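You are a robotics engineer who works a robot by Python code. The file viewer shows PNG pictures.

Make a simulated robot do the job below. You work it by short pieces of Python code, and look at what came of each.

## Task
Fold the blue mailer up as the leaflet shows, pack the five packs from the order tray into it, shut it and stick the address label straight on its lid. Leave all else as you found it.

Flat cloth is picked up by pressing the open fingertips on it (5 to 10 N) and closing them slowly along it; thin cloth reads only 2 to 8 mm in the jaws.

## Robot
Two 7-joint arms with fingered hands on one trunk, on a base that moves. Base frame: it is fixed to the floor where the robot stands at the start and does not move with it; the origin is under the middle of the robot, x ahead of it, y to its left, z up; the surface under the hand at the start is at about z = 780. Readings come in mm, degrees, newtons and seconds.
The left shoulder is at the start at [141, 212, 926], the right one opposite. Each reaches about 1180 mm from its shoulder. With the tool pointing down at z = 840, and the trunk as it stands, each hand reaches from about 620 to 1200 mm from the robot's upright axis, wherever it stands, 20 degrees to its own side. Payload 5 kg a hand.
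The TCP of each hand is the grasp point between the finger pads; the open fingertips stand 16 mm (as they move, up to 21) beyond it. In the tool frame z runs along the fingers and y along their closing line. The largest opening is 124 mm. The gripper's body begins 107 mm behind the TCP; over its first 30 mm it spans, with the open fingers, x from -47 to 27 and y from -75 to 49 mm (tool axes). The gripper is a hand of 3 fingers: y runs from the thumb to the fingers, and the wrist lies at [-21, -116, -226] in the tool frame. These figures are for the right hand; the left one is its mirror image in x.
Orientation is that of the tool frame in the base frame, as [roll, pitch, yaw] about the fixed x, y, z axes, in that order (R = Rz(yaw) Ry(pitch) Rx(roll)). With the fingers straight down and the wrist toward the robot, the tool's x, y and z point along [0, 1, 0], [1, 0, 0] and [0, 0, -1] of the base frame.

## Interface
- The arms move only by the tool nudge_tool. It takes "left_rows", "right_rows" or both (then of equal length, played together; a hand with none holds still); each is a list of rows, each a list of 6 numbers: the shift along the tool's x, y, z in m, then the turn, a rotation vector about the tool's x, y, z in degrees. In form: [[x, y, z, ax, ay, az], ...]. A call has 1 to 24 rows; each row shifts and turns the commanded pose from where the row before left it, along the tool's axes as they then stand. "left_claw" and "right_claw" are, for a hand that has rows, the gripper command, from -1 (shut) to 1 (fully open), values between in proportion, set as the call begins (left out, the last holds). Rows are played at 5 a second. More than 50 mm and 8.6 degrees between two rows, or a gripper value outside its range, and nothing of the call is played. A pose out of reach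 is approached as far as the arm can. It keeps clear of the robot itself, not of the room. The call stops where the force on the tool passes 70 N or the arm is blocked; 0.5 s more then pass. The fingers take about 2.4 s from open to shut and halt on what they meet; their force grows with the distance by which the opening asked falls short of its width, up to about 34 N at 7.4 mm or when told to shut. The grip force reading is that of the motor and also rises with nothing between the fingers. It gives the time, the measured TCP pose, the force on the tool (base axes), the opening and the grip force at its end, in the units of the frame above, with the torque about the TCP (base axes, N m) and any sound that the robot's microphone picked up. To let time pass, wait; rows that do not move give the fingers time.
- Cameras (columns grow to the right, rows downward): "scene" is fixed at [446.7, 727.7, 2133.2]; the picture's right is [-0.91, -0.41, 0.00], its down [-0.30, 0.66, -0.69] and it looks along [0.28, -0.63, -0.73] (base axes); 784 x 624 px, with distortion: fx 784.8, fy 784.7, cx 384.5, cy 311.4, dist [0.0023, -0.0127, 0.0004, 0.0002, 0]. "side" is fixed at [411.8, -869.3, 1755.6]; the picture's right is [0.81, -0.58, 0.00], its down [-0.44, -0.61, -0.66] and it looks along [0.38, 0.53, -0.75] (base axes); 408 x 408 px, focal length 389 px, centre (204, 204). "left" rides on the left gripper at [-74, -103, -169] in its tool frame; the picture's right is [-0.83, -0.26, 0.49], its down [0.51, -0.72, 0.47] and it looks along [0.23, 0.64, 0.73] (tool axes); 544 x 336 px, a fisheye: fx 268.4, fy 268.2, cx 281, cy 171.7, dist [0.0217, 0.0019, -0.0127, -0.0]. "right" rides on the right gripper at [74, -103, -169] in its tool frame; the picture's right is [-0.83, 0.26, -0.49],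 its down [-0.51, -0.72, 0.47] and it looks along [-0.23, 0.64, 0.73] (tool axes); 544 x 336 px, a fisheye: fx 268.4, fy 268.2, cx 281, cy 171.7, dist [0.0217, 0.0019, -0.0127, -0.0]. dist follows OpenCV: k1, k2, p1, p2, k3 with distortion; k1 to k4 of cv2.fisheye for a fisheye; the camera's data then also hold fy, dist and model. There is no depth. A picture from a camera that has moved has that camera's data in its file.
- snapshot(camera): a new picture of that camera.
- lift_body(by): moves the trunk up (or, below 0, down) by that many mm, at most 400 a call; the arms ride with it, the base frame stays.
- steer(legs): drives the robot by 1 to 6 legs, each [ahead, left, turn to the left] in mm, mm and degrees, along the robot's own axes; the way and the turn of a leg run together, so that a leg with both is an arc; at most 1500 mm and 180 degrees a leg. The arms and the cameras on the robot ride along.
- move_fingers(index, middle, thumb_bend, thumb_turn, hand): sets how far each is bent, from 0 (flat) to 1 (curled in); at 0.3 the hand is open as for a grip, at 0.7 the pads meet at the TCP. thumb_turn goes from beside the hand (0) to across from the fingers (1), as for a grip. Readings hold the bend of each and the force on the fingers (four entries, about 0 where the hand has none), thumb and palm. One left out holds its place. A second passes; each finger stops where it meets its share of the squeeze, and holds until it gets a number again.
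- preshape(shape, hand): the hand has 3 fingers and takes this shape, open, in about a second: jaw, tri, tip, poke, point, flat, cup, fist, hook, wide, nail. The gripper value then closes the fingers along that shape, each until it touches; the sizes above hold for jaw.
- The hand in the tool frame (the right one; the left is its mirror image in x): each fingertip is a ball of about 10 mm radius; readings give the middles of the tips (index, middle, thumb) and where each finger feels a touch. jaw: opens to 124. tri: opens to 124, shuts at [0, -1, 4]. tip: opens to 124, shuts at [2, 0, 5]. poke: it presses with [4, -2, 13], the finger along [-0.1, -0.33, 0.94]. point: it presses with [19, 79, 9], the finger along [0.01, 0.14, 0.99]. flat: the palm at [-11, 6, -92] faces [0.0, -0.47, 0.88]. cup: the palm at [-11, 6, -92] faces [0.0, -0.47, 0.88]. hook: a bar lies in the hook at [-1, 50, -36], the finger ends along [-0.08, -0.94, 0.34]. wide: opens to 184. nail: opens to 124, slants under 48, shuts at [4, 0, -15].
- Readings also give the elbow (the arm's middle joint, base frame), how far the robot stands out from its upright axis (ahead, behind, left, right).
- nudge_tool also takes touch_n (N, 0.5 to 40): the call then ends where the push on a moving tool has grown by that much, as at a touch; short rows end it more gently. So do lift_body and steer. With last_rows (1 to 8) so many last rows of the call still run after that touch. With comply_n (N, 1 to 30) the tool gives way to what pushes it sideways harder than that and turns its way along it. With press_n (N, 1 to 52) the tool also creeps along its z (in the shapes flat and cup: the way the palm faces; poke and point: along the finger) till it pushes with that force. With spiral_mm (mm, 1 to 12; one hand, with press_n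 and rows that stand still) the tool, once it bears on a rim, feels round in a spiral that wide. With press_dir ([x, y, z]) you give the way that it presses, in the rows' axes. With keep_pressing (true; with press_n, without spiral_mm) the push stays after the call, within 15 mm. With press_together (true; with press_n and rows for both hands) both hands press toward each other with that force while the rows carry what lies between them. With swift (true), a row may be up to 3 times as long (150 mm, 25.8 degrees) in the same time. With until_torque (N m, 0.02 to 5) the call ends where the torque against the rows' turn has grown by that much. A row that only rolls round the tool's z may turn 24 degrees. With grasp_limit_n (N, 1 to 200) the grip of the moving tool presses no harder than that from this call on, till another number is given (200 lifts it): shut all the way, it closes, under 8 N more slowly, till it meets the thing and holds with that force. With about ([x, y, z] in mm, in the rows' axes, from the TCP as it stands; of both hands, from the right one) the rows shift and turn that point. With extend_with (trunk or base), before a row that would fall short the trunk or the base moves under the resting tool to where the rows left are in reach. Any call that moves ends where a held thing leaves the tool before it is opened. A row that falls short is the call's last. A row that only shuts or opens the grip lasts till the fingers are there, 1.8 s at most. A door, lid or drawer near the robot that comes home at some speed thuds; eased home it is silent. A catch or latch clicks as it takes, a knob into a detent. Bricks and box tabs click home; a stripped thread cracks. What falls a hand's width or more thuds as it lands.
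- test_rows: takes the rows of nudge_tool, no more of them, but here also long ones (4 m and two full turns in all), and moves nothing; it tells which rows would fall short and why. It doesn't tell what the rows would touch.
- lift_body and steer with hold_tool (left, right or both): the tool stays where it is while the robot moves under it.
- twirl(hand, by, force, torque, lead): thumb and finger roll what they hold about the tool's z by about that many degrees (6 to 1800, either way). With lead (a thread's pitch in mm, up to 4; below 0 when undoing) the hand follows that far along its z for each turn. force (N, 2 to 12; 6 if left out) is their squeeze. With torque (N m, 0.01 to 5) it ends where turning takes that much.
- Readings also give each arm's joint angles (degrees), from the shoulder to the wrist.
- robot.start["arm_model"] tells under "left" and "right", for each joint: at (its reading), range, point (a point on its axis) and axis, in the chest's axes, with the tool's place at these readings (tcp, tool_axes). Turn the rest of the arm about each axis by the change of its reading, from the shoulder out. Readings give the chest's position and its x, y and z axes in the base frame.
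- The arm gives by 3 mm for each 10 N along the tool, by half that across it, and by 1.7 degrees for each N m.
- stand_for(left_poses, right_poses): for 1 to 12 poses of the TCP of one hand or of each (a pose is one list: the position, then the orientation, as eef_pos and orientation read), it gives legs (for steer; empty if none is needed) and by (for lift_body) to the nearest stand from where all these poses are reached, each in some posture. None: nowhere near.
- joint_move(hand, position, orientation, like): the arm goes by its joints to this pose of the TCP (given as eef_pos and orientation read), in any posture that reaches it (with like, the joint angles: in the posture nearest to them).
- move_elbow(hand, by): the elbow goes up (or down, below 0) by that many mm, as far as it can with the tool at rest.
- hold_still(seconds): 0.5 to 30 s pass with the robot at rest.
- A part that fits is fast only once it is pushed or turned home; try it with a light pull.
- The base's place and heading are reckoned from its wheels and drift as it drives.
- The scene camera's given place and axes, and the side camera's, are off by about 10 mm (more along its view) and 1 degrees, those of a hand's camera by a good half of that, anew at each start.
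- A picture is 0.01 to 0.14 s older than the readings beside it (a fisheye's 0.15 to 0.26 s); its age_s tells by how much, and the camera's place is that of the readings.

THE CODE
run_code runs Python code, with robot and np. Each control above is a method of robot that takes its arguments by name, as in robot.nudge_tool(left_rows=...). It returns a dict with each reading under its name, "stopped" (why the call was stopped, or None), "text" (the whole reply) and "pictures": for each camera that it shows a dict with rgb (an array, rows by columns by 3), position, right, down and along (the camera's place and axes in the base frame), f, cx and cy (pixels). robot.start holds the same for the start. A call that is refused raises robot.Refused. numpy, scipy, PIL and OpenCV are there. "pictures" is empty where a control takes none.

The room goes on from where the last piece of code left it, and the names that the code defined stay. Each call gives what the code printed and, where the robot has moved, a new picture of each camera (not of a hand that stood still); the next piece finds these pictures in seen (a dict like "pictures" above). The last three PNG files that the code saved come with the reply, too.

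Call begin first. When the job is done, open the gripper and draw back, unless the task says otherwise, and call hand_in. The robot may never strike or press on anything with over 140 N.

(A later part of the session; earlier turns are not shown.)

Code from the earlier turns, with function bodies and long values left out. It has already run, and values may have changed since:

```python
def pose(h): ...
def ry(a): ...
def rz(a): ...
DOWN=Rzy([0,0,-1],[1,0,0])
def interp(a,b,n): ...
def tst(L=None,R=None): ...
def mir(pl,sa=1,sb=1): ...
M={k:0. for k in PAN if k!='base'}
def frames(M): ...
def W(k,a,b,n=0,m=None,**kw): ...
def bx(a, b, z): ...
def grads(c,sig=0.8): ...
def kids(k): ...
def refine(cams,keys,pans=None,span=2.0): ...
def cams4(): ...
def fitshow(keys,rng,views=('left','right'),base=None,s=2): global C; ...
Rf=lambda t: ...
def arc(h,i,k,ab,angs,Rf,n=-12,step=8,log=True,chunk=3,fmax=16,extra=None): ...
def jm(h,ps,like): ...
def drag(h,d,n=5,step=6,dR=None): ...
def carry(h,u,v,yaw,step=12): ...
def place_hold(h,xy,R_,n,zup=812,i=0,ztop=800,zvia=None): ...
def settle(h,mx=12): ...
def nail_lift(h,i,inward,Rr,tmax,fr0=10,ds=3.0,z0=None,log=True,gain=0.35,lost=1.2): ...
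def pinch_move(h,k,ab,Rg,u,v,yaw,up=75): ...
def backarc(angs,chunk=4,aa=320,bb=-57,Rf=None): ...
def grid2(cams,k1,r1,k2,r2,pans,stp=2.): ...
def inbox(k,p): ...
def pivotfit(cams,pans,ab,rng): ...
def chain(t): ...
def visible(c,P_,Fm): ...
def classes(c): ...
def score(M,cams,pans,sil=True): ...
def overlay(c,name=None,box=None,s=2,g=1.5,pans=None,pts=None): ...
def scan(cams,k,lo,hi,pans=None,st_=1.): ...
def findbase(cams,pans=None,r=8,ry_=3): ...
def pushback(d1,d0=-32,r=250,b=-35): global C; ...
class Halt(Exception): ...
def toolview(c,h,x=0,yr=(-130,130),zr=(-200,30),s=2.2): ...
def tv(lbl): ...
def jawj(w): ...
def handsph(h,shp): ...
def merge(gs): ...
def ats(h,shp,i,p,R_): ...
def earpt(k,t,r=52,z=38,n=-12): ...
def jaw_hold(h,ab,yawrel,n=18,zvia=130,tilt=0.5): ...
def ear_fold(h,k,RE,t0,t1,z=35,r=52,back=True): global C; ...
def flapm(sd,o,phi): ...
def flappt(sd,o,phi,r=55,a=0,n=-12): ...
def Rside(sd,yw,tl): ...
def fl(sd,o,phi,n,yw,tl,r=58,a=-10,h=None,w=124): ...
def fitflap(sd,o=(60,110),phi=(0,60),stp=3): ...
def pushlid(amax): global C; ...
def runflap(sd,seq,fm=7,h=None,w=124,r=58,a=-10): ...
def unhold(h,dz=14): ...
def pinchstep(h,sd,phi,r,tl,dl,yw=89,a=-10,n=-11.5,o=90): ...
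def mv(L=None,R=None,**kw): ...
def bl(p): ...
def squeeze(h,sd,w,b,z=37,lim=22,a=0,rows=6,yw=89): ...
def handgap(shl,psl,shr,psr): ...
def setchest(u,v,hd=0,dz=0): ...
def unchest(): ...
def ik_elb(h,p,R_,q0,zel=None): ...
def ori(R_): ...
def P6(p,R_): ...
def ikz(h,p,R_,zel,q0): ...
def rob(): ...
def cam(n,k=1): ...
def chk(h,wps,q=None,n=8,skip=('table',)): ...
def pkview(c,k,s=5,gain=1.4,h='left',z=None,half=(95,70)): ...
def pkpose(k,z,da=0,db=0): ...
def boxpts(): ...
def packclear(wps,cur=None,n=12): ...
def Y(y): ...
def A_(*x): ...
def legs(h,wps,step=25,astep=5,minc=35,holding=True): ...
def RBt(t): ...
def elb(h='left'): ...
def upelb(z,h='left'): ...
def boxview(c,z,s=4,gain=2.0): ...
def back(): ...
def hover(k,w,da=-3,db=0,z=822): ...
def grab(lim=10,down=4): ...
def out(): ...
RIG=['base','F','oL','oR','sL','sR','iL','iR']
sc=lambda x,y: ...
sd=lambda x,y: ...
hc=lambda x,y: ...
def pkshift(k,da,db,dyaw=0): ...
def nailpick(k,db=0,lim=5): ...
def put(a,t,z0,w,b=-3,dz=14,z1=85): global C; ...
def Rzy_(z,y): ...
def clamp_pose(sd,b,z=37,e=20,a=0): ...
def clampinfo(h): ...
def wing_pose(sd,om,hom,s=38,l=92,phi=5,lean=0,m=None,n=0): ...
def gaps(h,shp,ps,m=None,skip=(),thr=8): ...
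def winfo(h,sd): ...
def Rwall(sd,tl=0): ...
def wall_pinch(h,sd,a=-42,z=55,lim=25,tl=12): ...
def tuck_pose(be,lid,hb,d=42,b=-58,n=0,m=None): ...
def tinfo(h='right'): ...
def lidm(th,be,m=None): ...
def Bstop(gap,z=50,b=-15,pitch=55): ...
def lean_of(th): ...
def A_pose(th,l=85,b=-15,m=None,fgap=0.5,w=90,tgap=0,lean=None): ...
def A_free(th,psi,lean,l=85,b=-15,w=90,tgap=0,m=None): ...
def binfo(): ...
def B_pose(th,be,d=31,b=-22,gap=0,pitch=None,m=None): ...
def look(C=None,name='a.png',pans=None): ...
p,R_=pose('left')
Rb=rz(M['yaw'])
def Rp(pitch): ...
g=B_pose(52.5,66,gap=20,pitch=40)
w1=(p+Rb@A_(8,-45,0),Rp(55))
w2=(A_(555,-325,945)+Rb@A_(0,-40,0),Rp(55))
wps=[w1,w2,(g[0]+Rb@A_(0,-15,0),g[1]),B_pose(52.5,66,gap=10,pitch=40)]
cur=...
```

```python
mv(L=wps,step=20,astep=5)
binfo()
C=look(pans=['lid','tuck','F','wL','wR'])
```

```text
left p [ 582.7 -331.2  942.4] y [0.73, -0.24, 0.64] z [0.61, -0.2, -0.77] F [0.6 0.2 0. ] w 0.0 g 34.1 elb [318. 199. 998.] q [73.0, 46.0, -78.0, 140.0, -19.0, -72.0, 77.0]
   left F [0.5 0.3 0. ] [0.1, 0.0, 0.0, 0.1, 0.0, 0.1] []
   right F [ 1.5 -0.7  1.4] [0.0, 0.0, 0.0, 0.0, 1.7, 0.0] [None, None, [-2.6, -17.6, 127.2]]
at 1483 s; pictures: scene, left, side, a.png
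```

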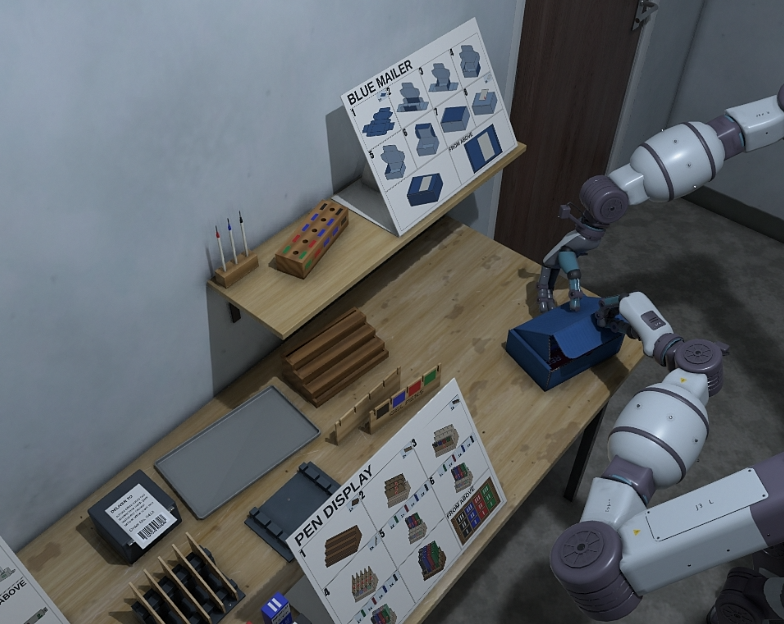

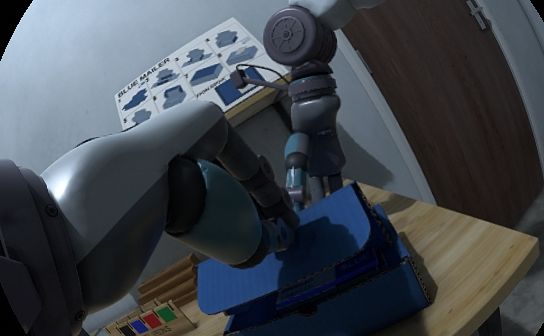

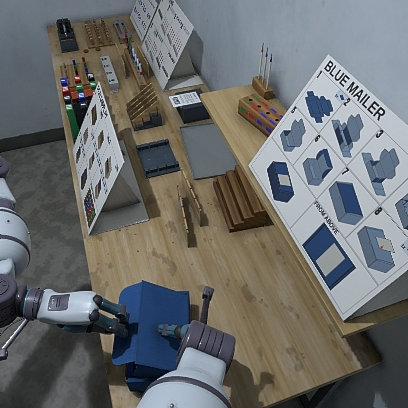

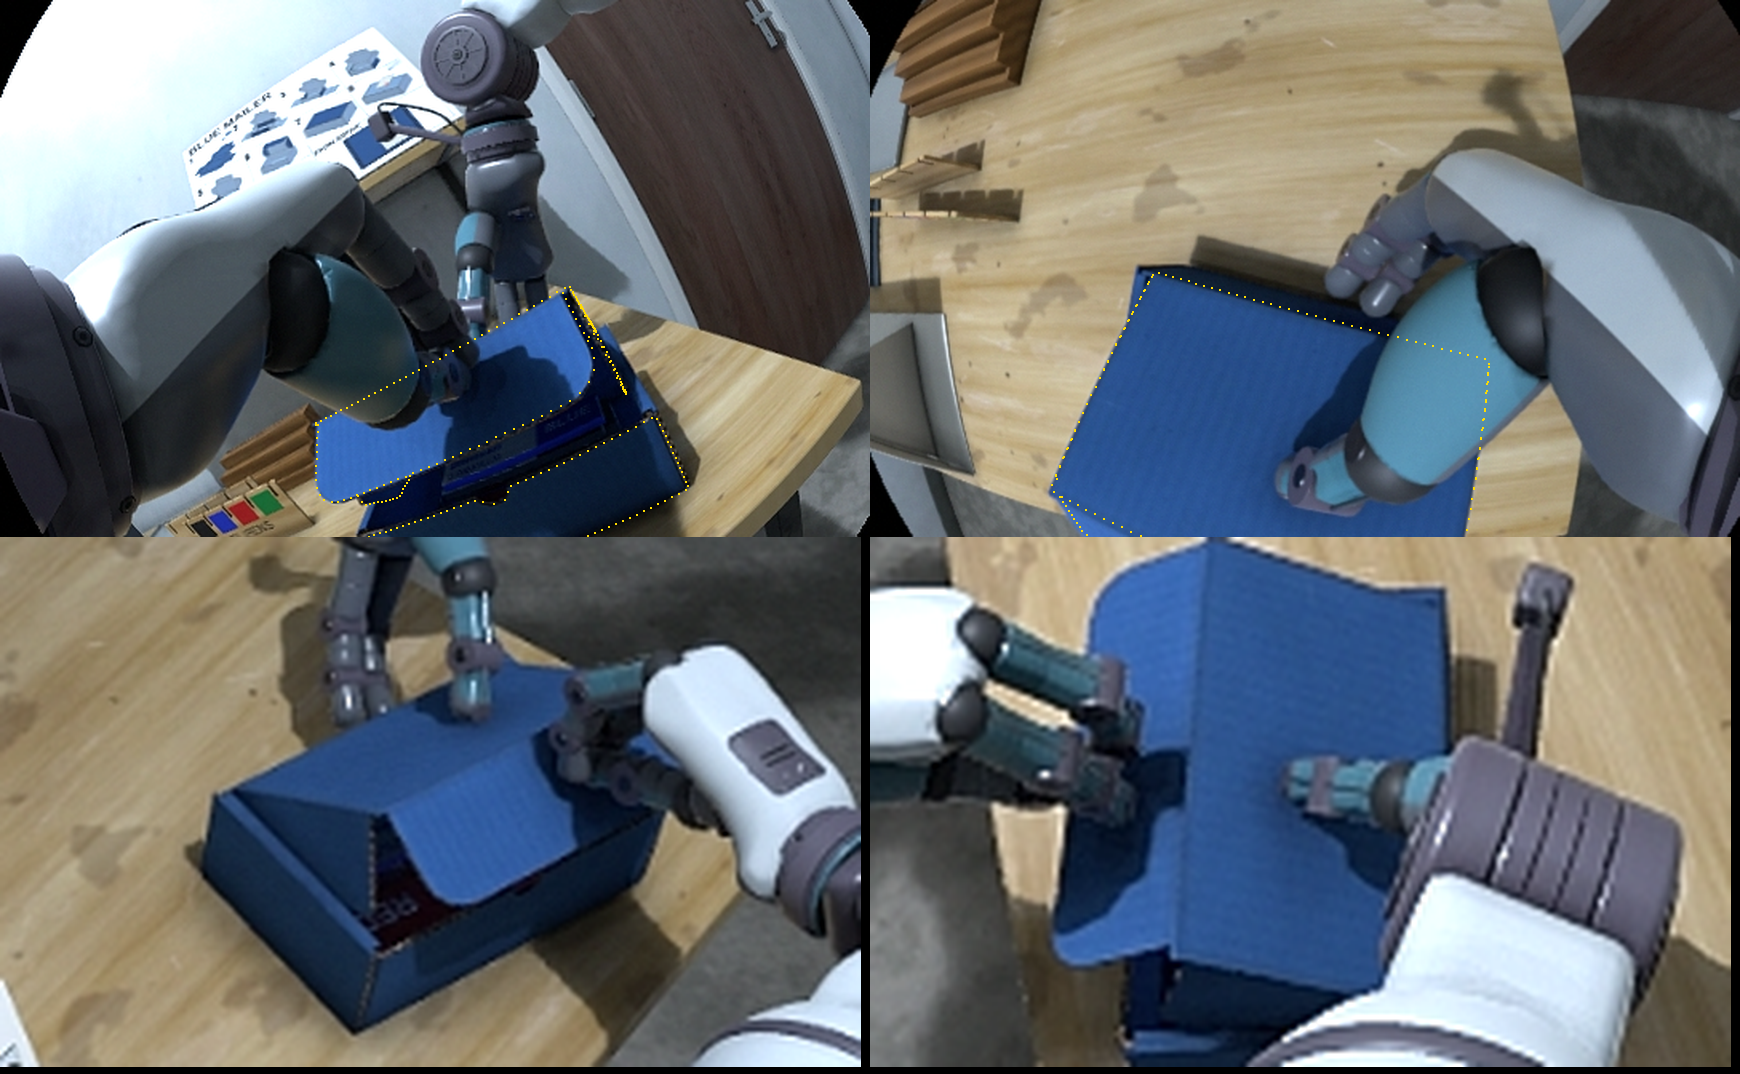

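```python
def tipinfo(m=None):
    m=m or M; t=bl(W('tuck',338,0,-1.5,m=m)); print('theta %.1f beta %.1f tip'%(m['lid']+m['Bk']-90,m['tuck']),t)
mv(L=[B_pose(52.5,66,gap=0,pitch=40),B_pose(52.5,75,pitch=44),B_pose(52.5,85,pitch=50)],R=[A_pose(52.5,fgap=0.5)]*3,step=6,astep=3)
binfo()
C=cams4(); M['tuck']=82; M['lid']=55
print(refine(C[2:],['u','v','yaw'],pans=RIG)); print(refine(C[2:3],['lid','tuck'],pans=['lid','tuck'],span=3)); tipinfo()
C=look(C,pans=['lid','tuck','F'])
```

```text
left p [ 587.2 -333.4  923.9] y [0.61, -0.21, 0.76] z [0.72, -0.24, -0.64] F [-1.9  0.3  1.2] w 0.0 g 34.2 elb [294. 202. 973.] q [67.0, 47.0, -80.0, 136.0, -38.0, -66.0, 84.0]
right p [ 705.8 -365.1  876.9] y [0.68, -0.22, -0.7] z [-0.45, 0.62, -0.64] F [-0.6  0.5  0.8] w 92.8 g 0.1 elb [ 462. -814. 1266.] q [123.0, 38.0, -117.0, 96.0, 105.0, -48.0, 85.0]
   left F [-1.9 -0.3  1.2] [0.1, 0.0, 0.0, 0.1, 0.0, 0.0] []
   right F [-0.7  0.3  0.8] [0.1, 0.2, 0.0, 0.0, 0.2, 0.0] []
{'u': 664.6, 'v': -332.6, 'yaw': -19.4}
{'lid': 52.9, 'tuck': 86.7}
theta 53.9 beta 86.7 tip [-82.2  -0.  102.3]
at 1485 s; pictures: scene, left, side, a.png
```

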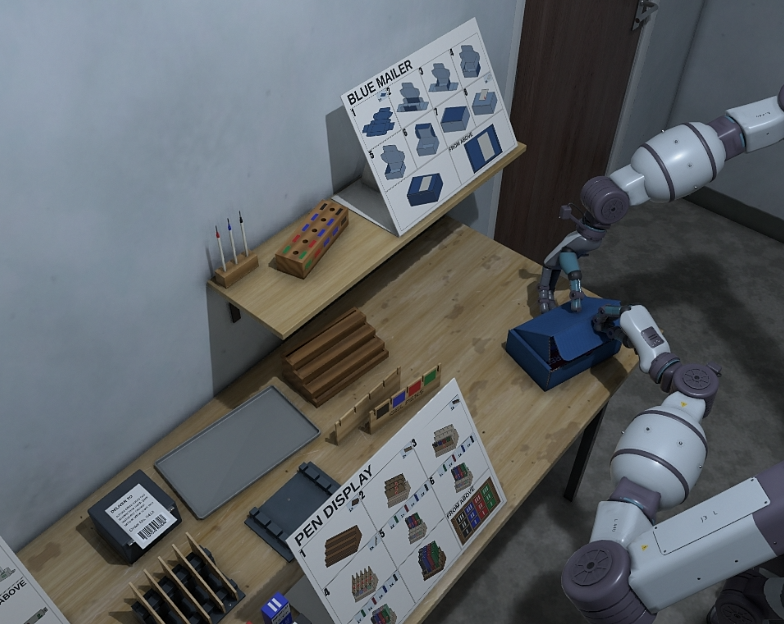

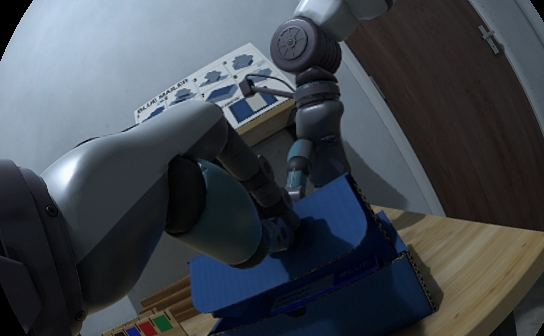

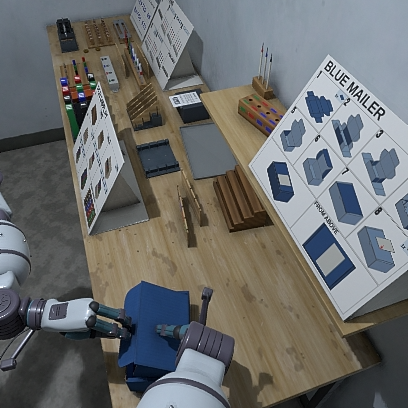

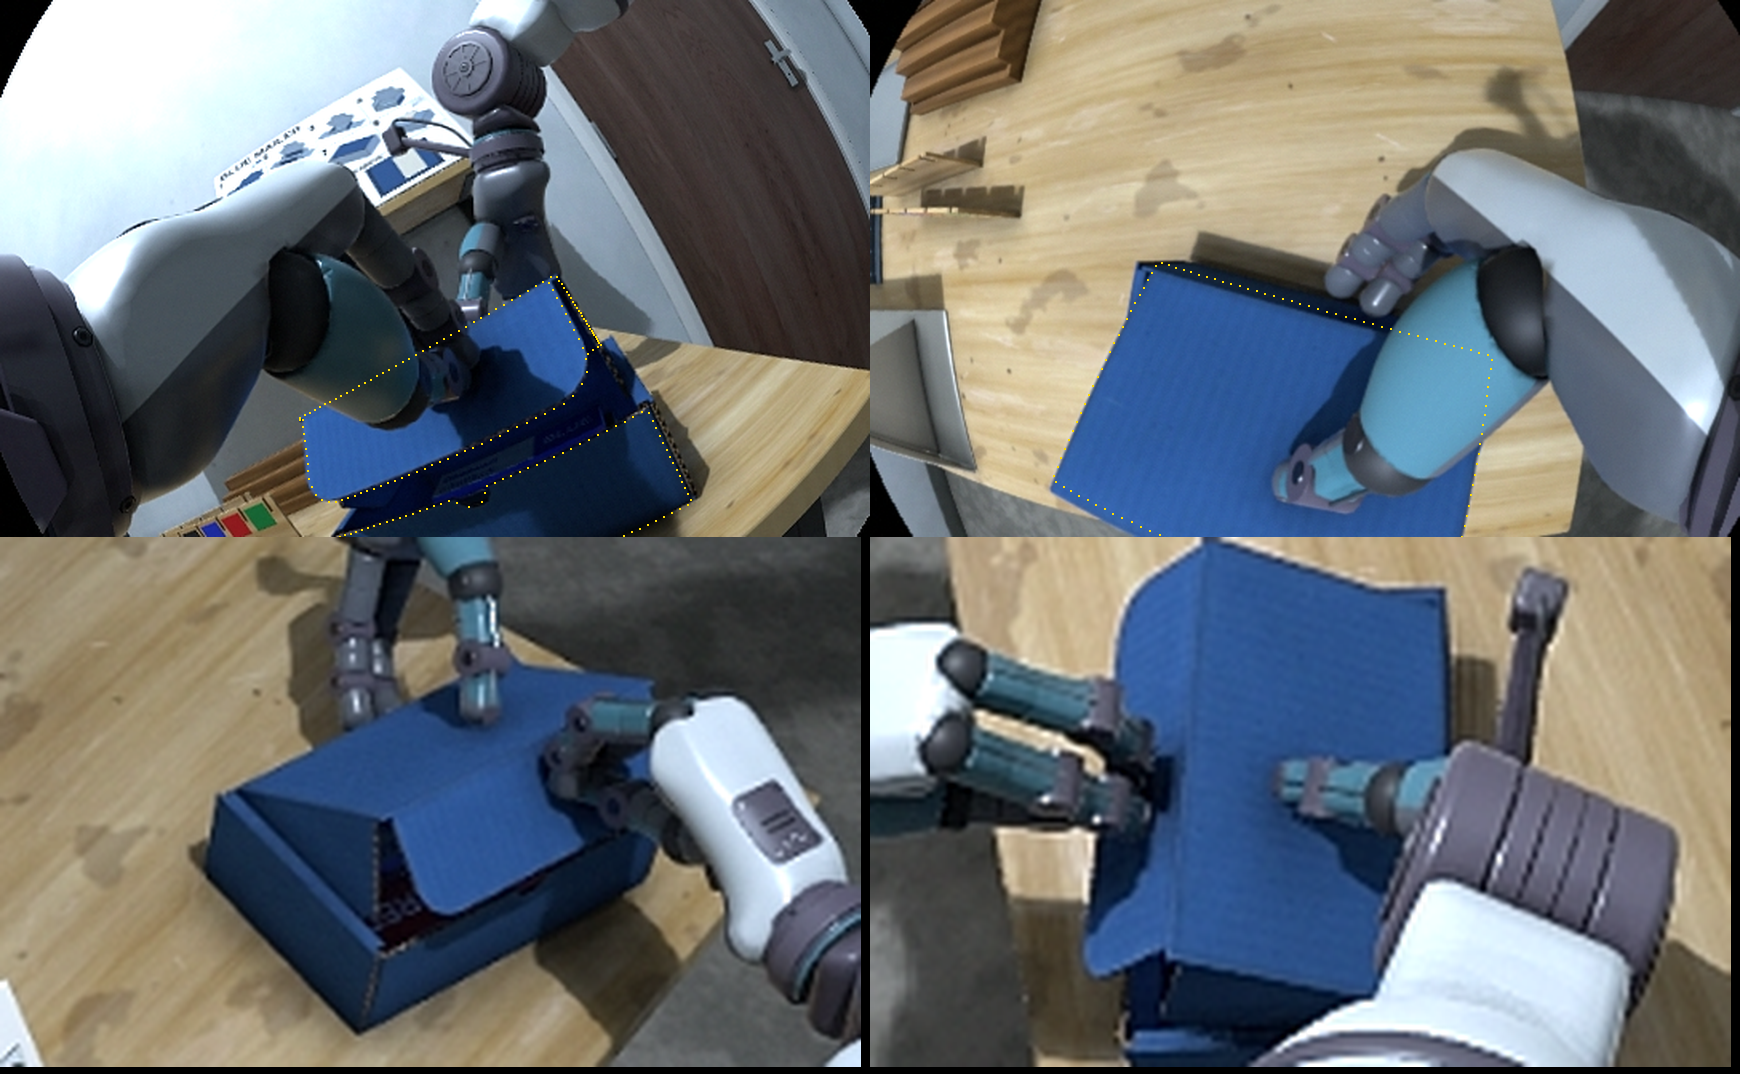

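```python
M.update(u=664.5,v=-333.2,yaw=-18.7); M0=dict(M)
mv(L=[B_pose(53,95,pitch=58),B_pose(53,103,pitch=64),B_pose(53,110,pitch=66)],step=5,astep=3)
binfo()
C=cams4(); M['tuck']=106; M['lid']=52
print(refine(C[2:],['u','v','yaw'],pans=RIG)); print(refine(C[2:3],['lid','tuck'],pans=['lid','tuck'],span=3)); tipinfo()
C=look(C,pans=['lid','tuck','F'])
```

```text
left p [ 592.5 -334.7  909.1] y [0.39, -0.13, 0.91] z [0.86, -0.29, -0.41] F [-4.2  2.4  3.4] w 0.0 g 34.4 elb [261. 194. 943.] q [60.0, 46.0, -82.0, 128.0, -67.0, -63.0, 100.0]
   left F [-4.7  0.9  3.4] [0.0, 0.0, 0.0, 0.0, 0.0, 0.1] []
   right F [2.8 0.2 1.6] [0.0, 2.8, 0.0, 0.0, 0.0, 0.0] [None, [71.9, -28.5, 43.4], None]
{'u': 665.5, 'v': -333.6, 'yaw': -19.5}
{'lid': 54.1, 'tuck': 103.4}
theta 55.1 beta 103.4 tip [-66.8   0.   89.4]
at 1486 s; pictures: scene, right, left, side, a.png
```

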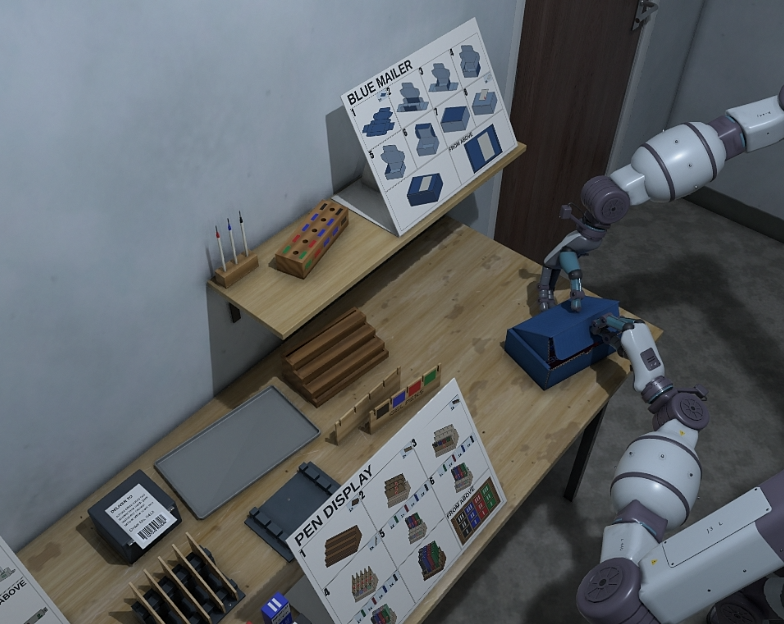

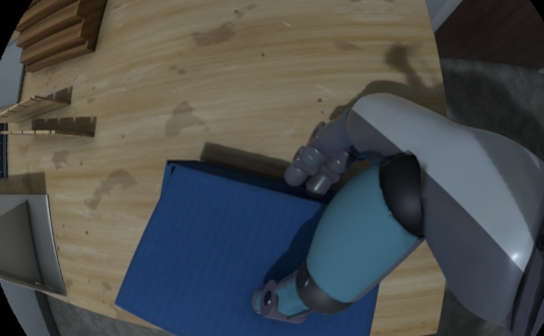

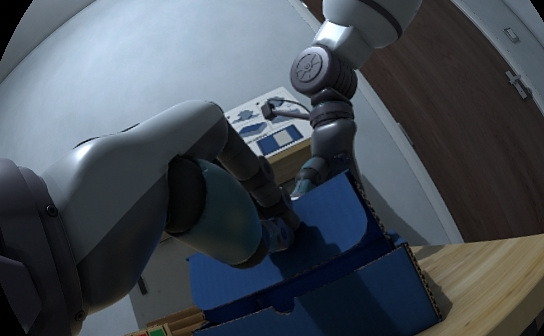

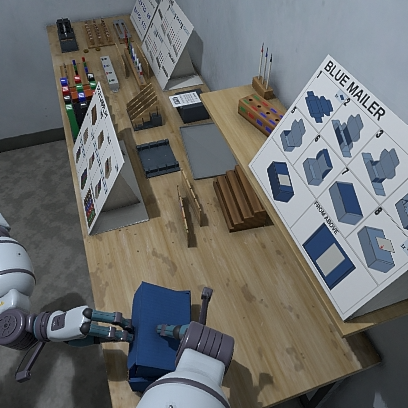

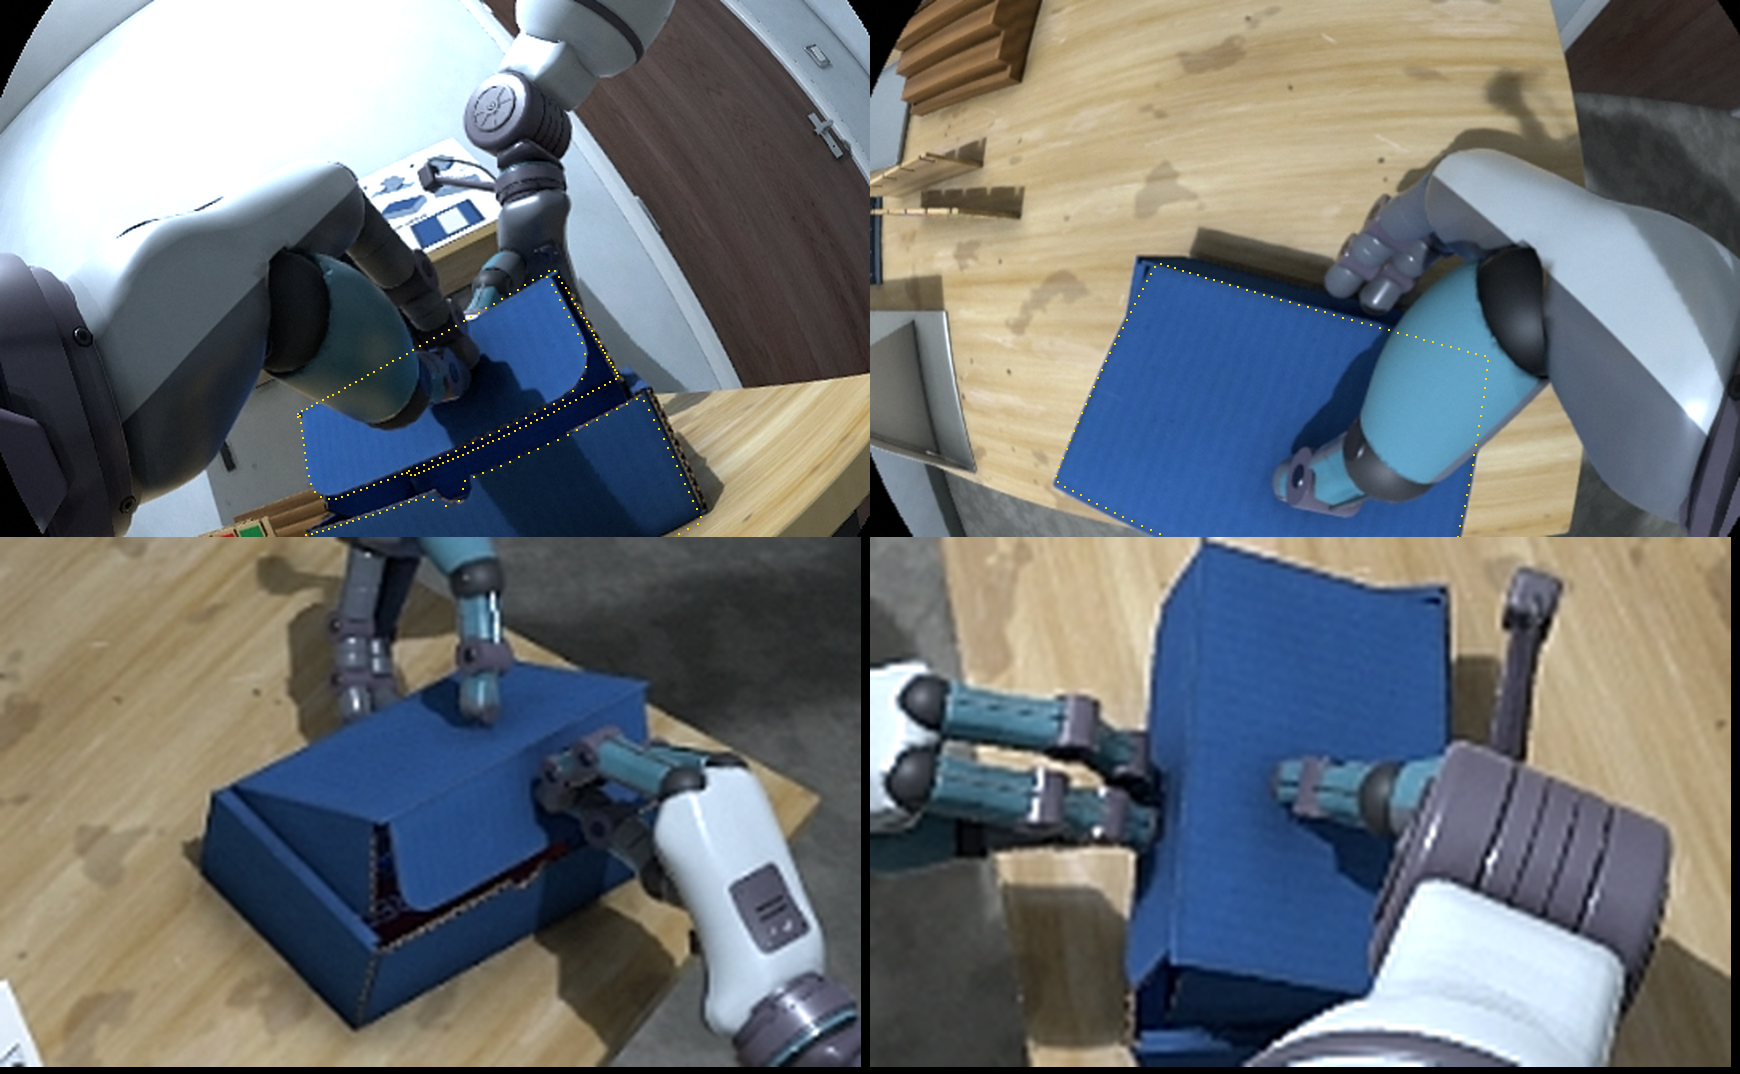

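```python
Mfit=dict(M); M.update(M0)
mv(L=[B_pose(53,117,pitch=66,m=M0)],step=3,astep=3)
binfo()
C=cams4(); M.update(Mfit); M['tuck']=109
print(refine(C[2:],['u','v','yaw'],pans=RIG)); print(refine(C[2:3],['lid','tuck'],pans=['lid','tuck'],span=3)); tipinfo()
C=look(C,pans=['lid','tuck','F'])
```

```text
left p [ 596.9 -334.9  903.9] y [0.38, -0.13, 0.92] z [0.87, -0.29, -0.4] F [-4.8  2.2  3.7] w 0.0 g 33.8 elb [265. 193. 940.] q [61.0, 45.0, -82.0, 127.0, -68.0, -63.0, 101.0]
   left F [-5.3  0.5  3.7] [0.0, 0.0, 0.0, 0.1, 0.0, 0.0] []
   right F [ 4.1  1.2 -0.1] [0.0, 4.0, 0.0, 0.0, 0.0, 0.1] [None, [73.2, -29.4, 41.3], None]
{'u': 665.7, 'v': -332.9, 'yaw': -19.2}
{'lid': 55.1, 'tuck': 114.9}
theta 56.1 beta 114.9 tip [-54.9   0.   83.4]
at 1488 s; pictures: scene, left, side, a.png
```

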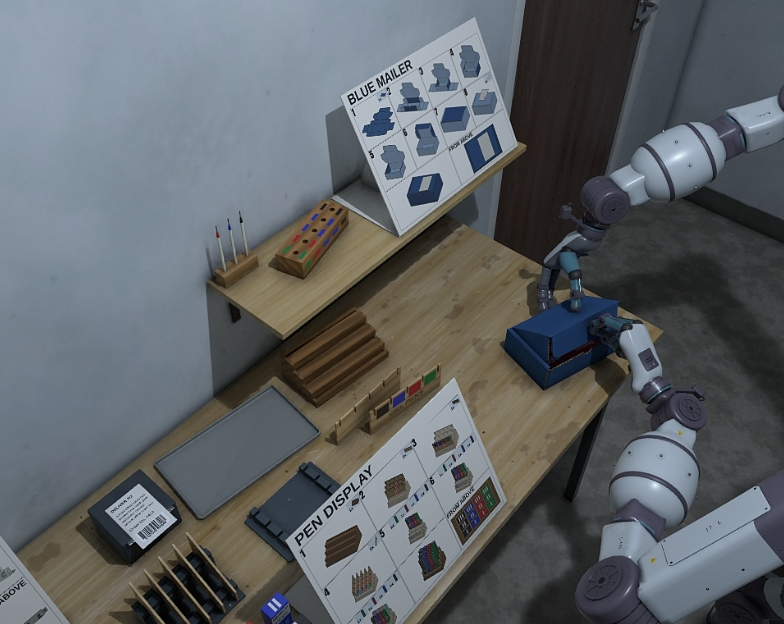

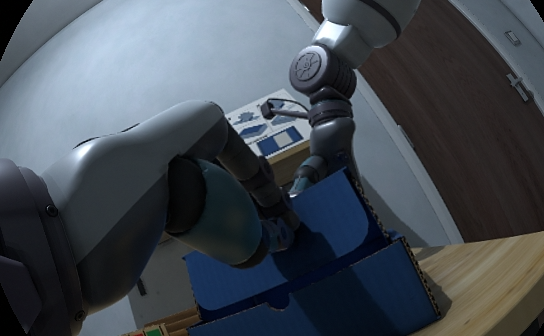

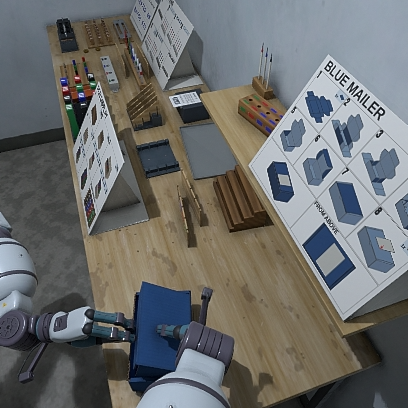

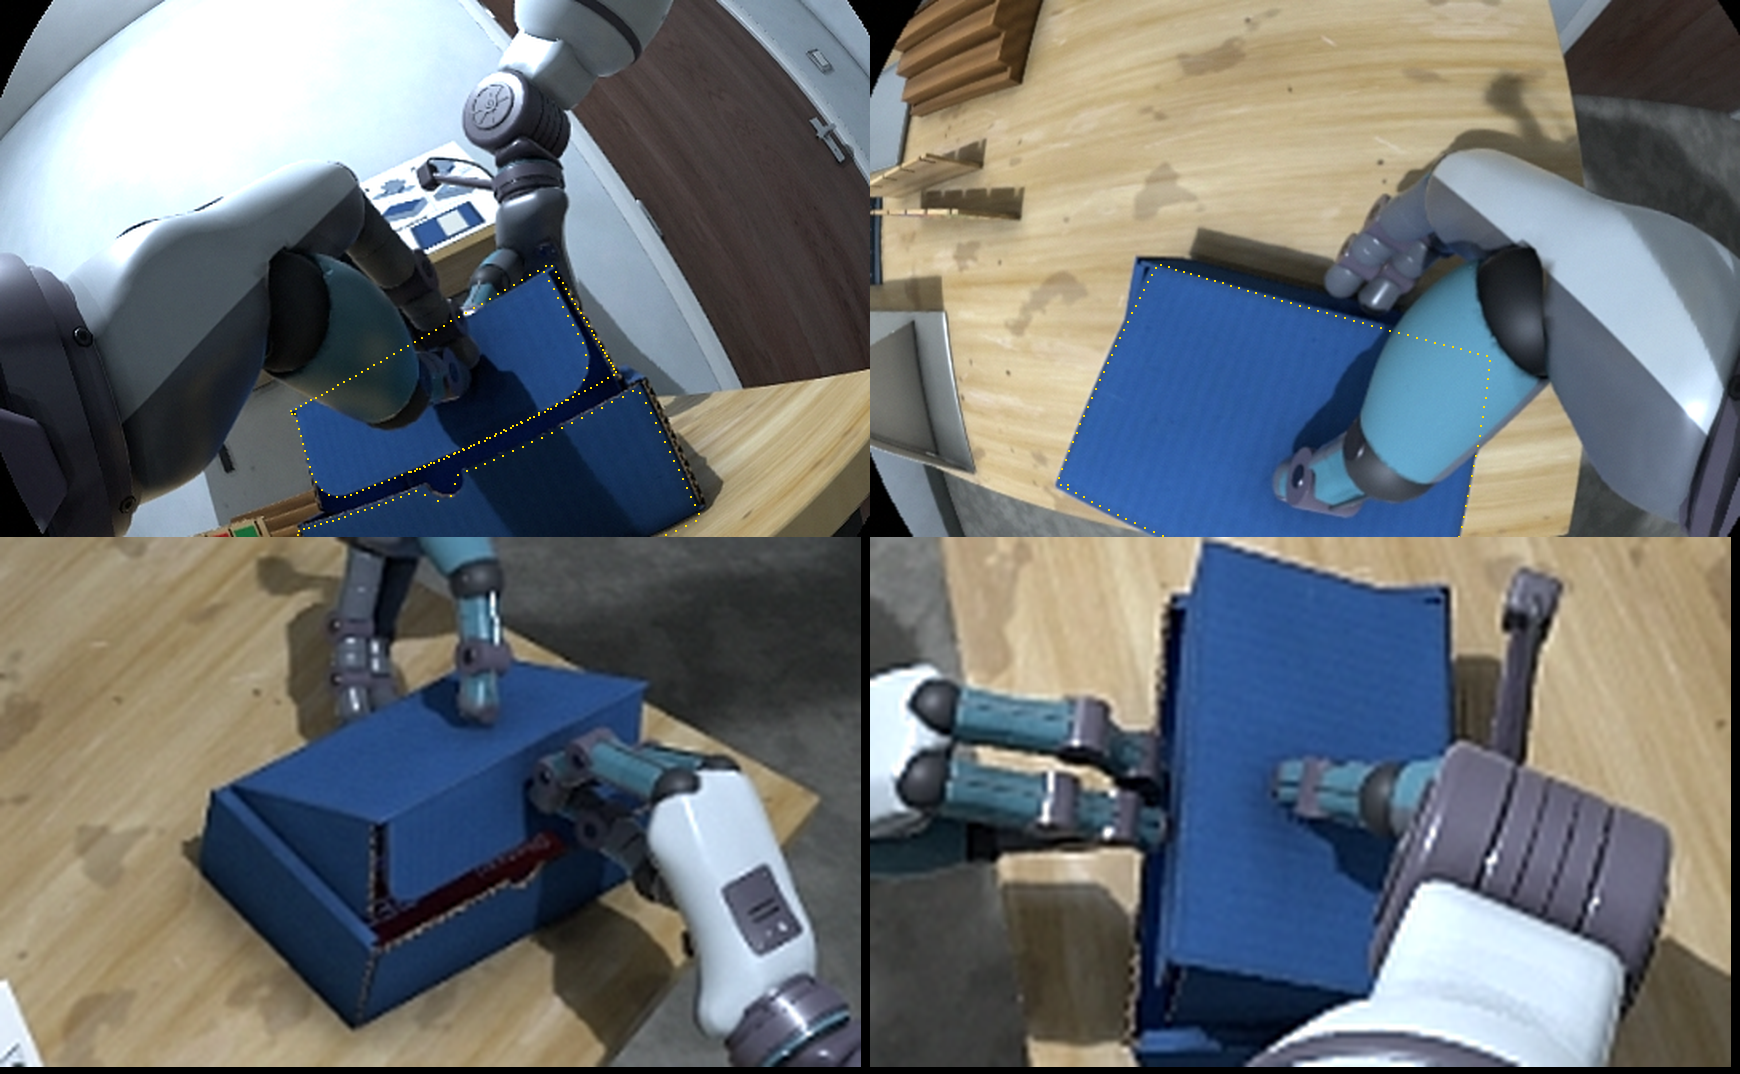

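```python
Mfit=dict(M); M.update(M0)
for th in (53,60,65,67):
    print(th,gaps('left',0,B_pose(th,115,pitch=66),m=lidm(th,112,Mfit),thr=12),handgap(0,B_pose(th,115,pitch=66),90,A_pose(th,fgap=0.5)))
mv(L=[B_pose(56.5,116,pitch=66),B_pose(60,115,pitch=66)],R=[A_pose(57.5,fgap=0.5),A_pose(61.5,fgap=0.5)],step=4,astep=2)
binfo()
C=cams4(); M.update(Mfit); M['tuck']=112; M['lid']=61
print(refine(C[2:],['u','v','yaw'],pans=RIG)); print(refine(C[2:3],['lid','tuck'],pans=['lid','tuck'],span=3)); tipinfo()
C=look(C,pans=['lid','tuck','F'])
```

```text
53 {('i3', 'tuck'): 2, ('m3', 'tuck'): 3, ('t2', 'tuck'): 5} (45, 'm3', 't2')
60 {('i2', 'tuck'): 12, ('i3', 'tuck'): 1, ('m2', 'tuck'): 12, ('m3', 'tuck'): 3, ('t2', 'tuck'): 6} (45, 'm3', 't2')
65 {('t2', 'F'): 7, ('i2', 'tuck'): 10, ('i3', 'tuck'): 1, ('m2', 'tuck'): 10, ('m3', 'tuck'): 2, ('t2', 'tuck'): 7} (45, 'm3', 't2')
67 {('t2', 'F'): 2, ('i2', 'tuck'): 10, ('i3', 'tuck'): 1, ('m2', 'tuck'): 10, ('m3', 'tuck'): 2, ('t2', 'tuck'): 8} (45, 'm3', 't2')
left p [ 589.7 -333.6  891.3] y [0.39, -0.14, 0.91] z [0.86, -0.3, -0.41] F [-4.6  0.4  2. ] w 0.0 g 34.2 elb [253. 195. 938.] q [60.0, 46.0, -82.0, 126.0, -69.0, -63.0, 102.0]
right p [ 702.3 -362.4  871.8] y [0.74, -0.25, -0.63] z [-0.43, 0.53, -0.73] F [ 6.  -3.1  3.6] w 91.4 g 0.1 elb [ 469. -801. 1285.] q [126.0, 36.0, -119.0, 98.0, 98.0, -49.0, 89.0]
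   left F [-4.5 -1.1  2. ] [0.0, 0.0, 0.0, 0.1, 0.0, 0.0] []
   right F [ 6.7 -1.   3.6] [0.1, 6.2, 0.0, 0.0, 0.8, 0.0] [None, [73.3, -28.6, 43.4], [-13.5, -17.6, 117.5]]
{'u': 663.9, 'v': -332.8, 'yaw': -18.4}
{'lid': 61.3, 'tuck': 118.3}
theta 62.3 beta 118.3 tip [-51.7  -0.   70.1]
at 1489 s; pictures: scene, right, left, side, a.png
```

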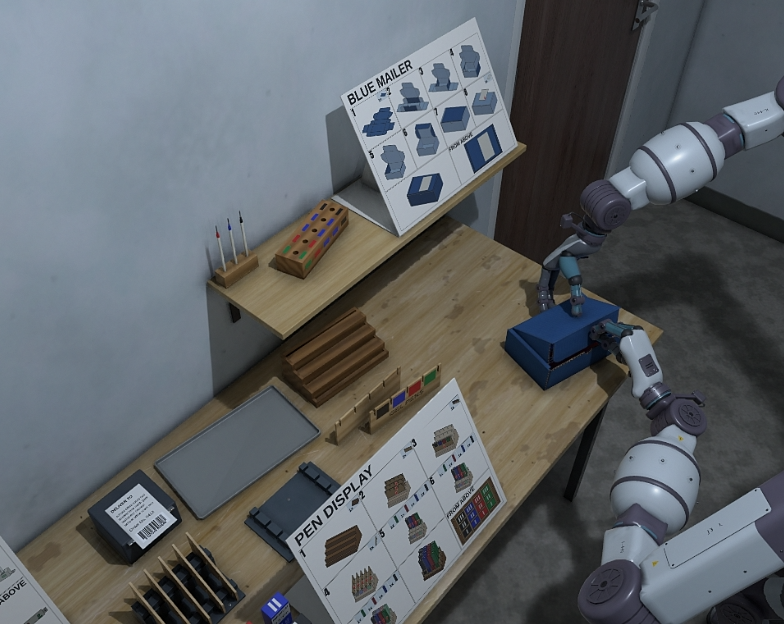

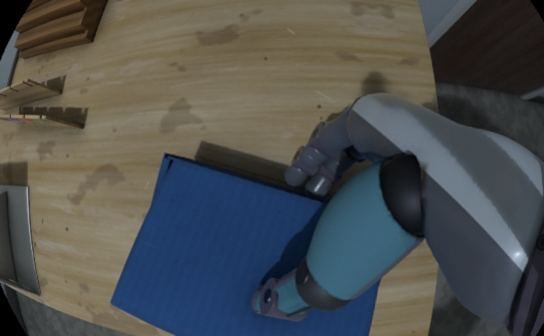

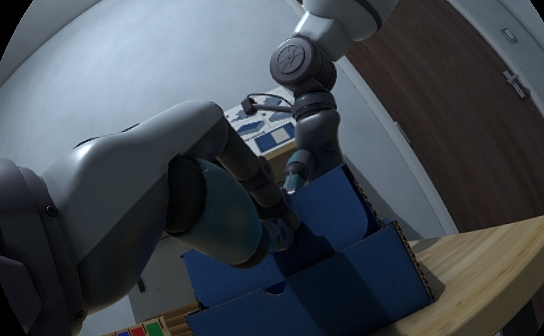

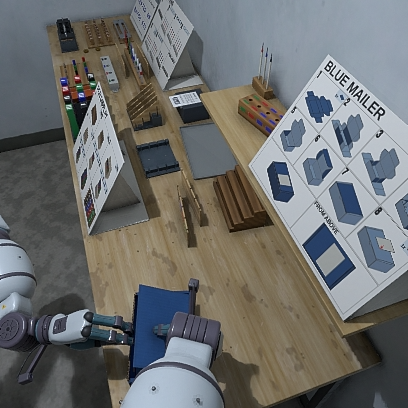

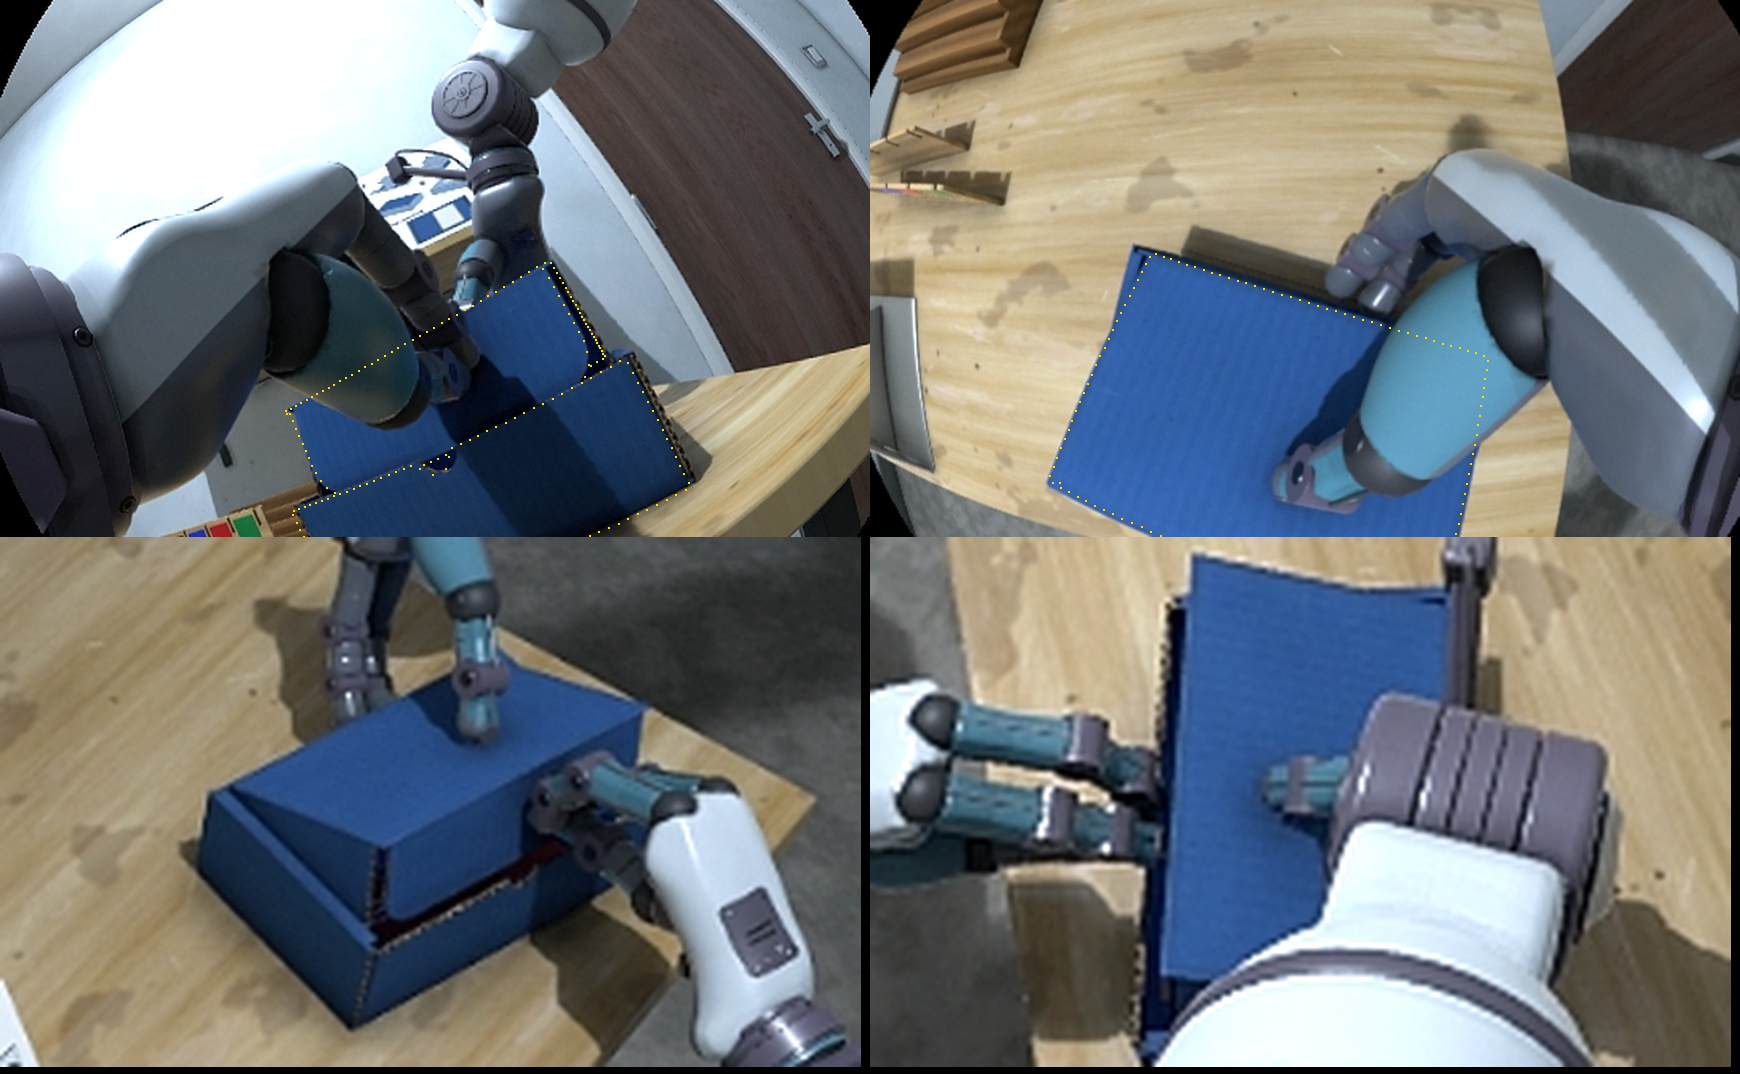

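```python
Mfit=dict(M); M.update(M0)
mv(L=[B_pose(63,113,pitch=66),B_pose(65,112,pitch=66)],R=[A_pose(66,fgap=1.5),A_pose(70,fgap=2)],step=4,astep=2)
binfo()
C=cams4(); M.update(Mfit); M['tuck']=108; M['lid']=69
print(refine(C[2:],['u','v','yaw'],pans=RIG)); print(refine(C[2:3],['lid','tuck'],pans=['lid','tuck'],span=3)); tipinfo()
C=look(C,pans=['lid','tuck','F'])
```

```text
left p [ 587.4 -333.1  879. ] y [0.38, -0.13, 0.91] z [0.87, -0.29, -0.41] F [-6.1  3.1 -2.3] w 0.0 g 34.1 elb [257. 191. 938.] q [58.0, 45.0, -83.0, 124.0, -71.0, -63.0, 103.0]
right p [ 698.3 -360.7  866.6] y [0.79, -0.27, -0.55] z [-0.41, 0.44, -0.8] F [ 7.  -1.3  6.8] w 89.4 g 0.0 elb [ 475. -780. 1303.] q [127.0, 34.0, -122.0, 100.0, 91.0, -50.0, 93.0]
   left F [-6.8  0.9 -2.3] [0.0, 0.0, 0.1, 0.0, 0.1, 0.1] []
   right F [7.  1.  6.8] [0.0, 1.8, 0.0, 0.0, 7.3, 0.0] [None, [71.7, -28.7, 49.0], [-19.1, -16.9, 106.8]]
{'u': 666.2, 'v': -334.8, 'yaw': -17.3}
{'lid': 68.0, 'tuck': 115.8}
theta 69.0 beta 115.8 tip [-53.4  -0.   55.9]
at 1491 s; pictures: scene, right, left, side, a.png
```

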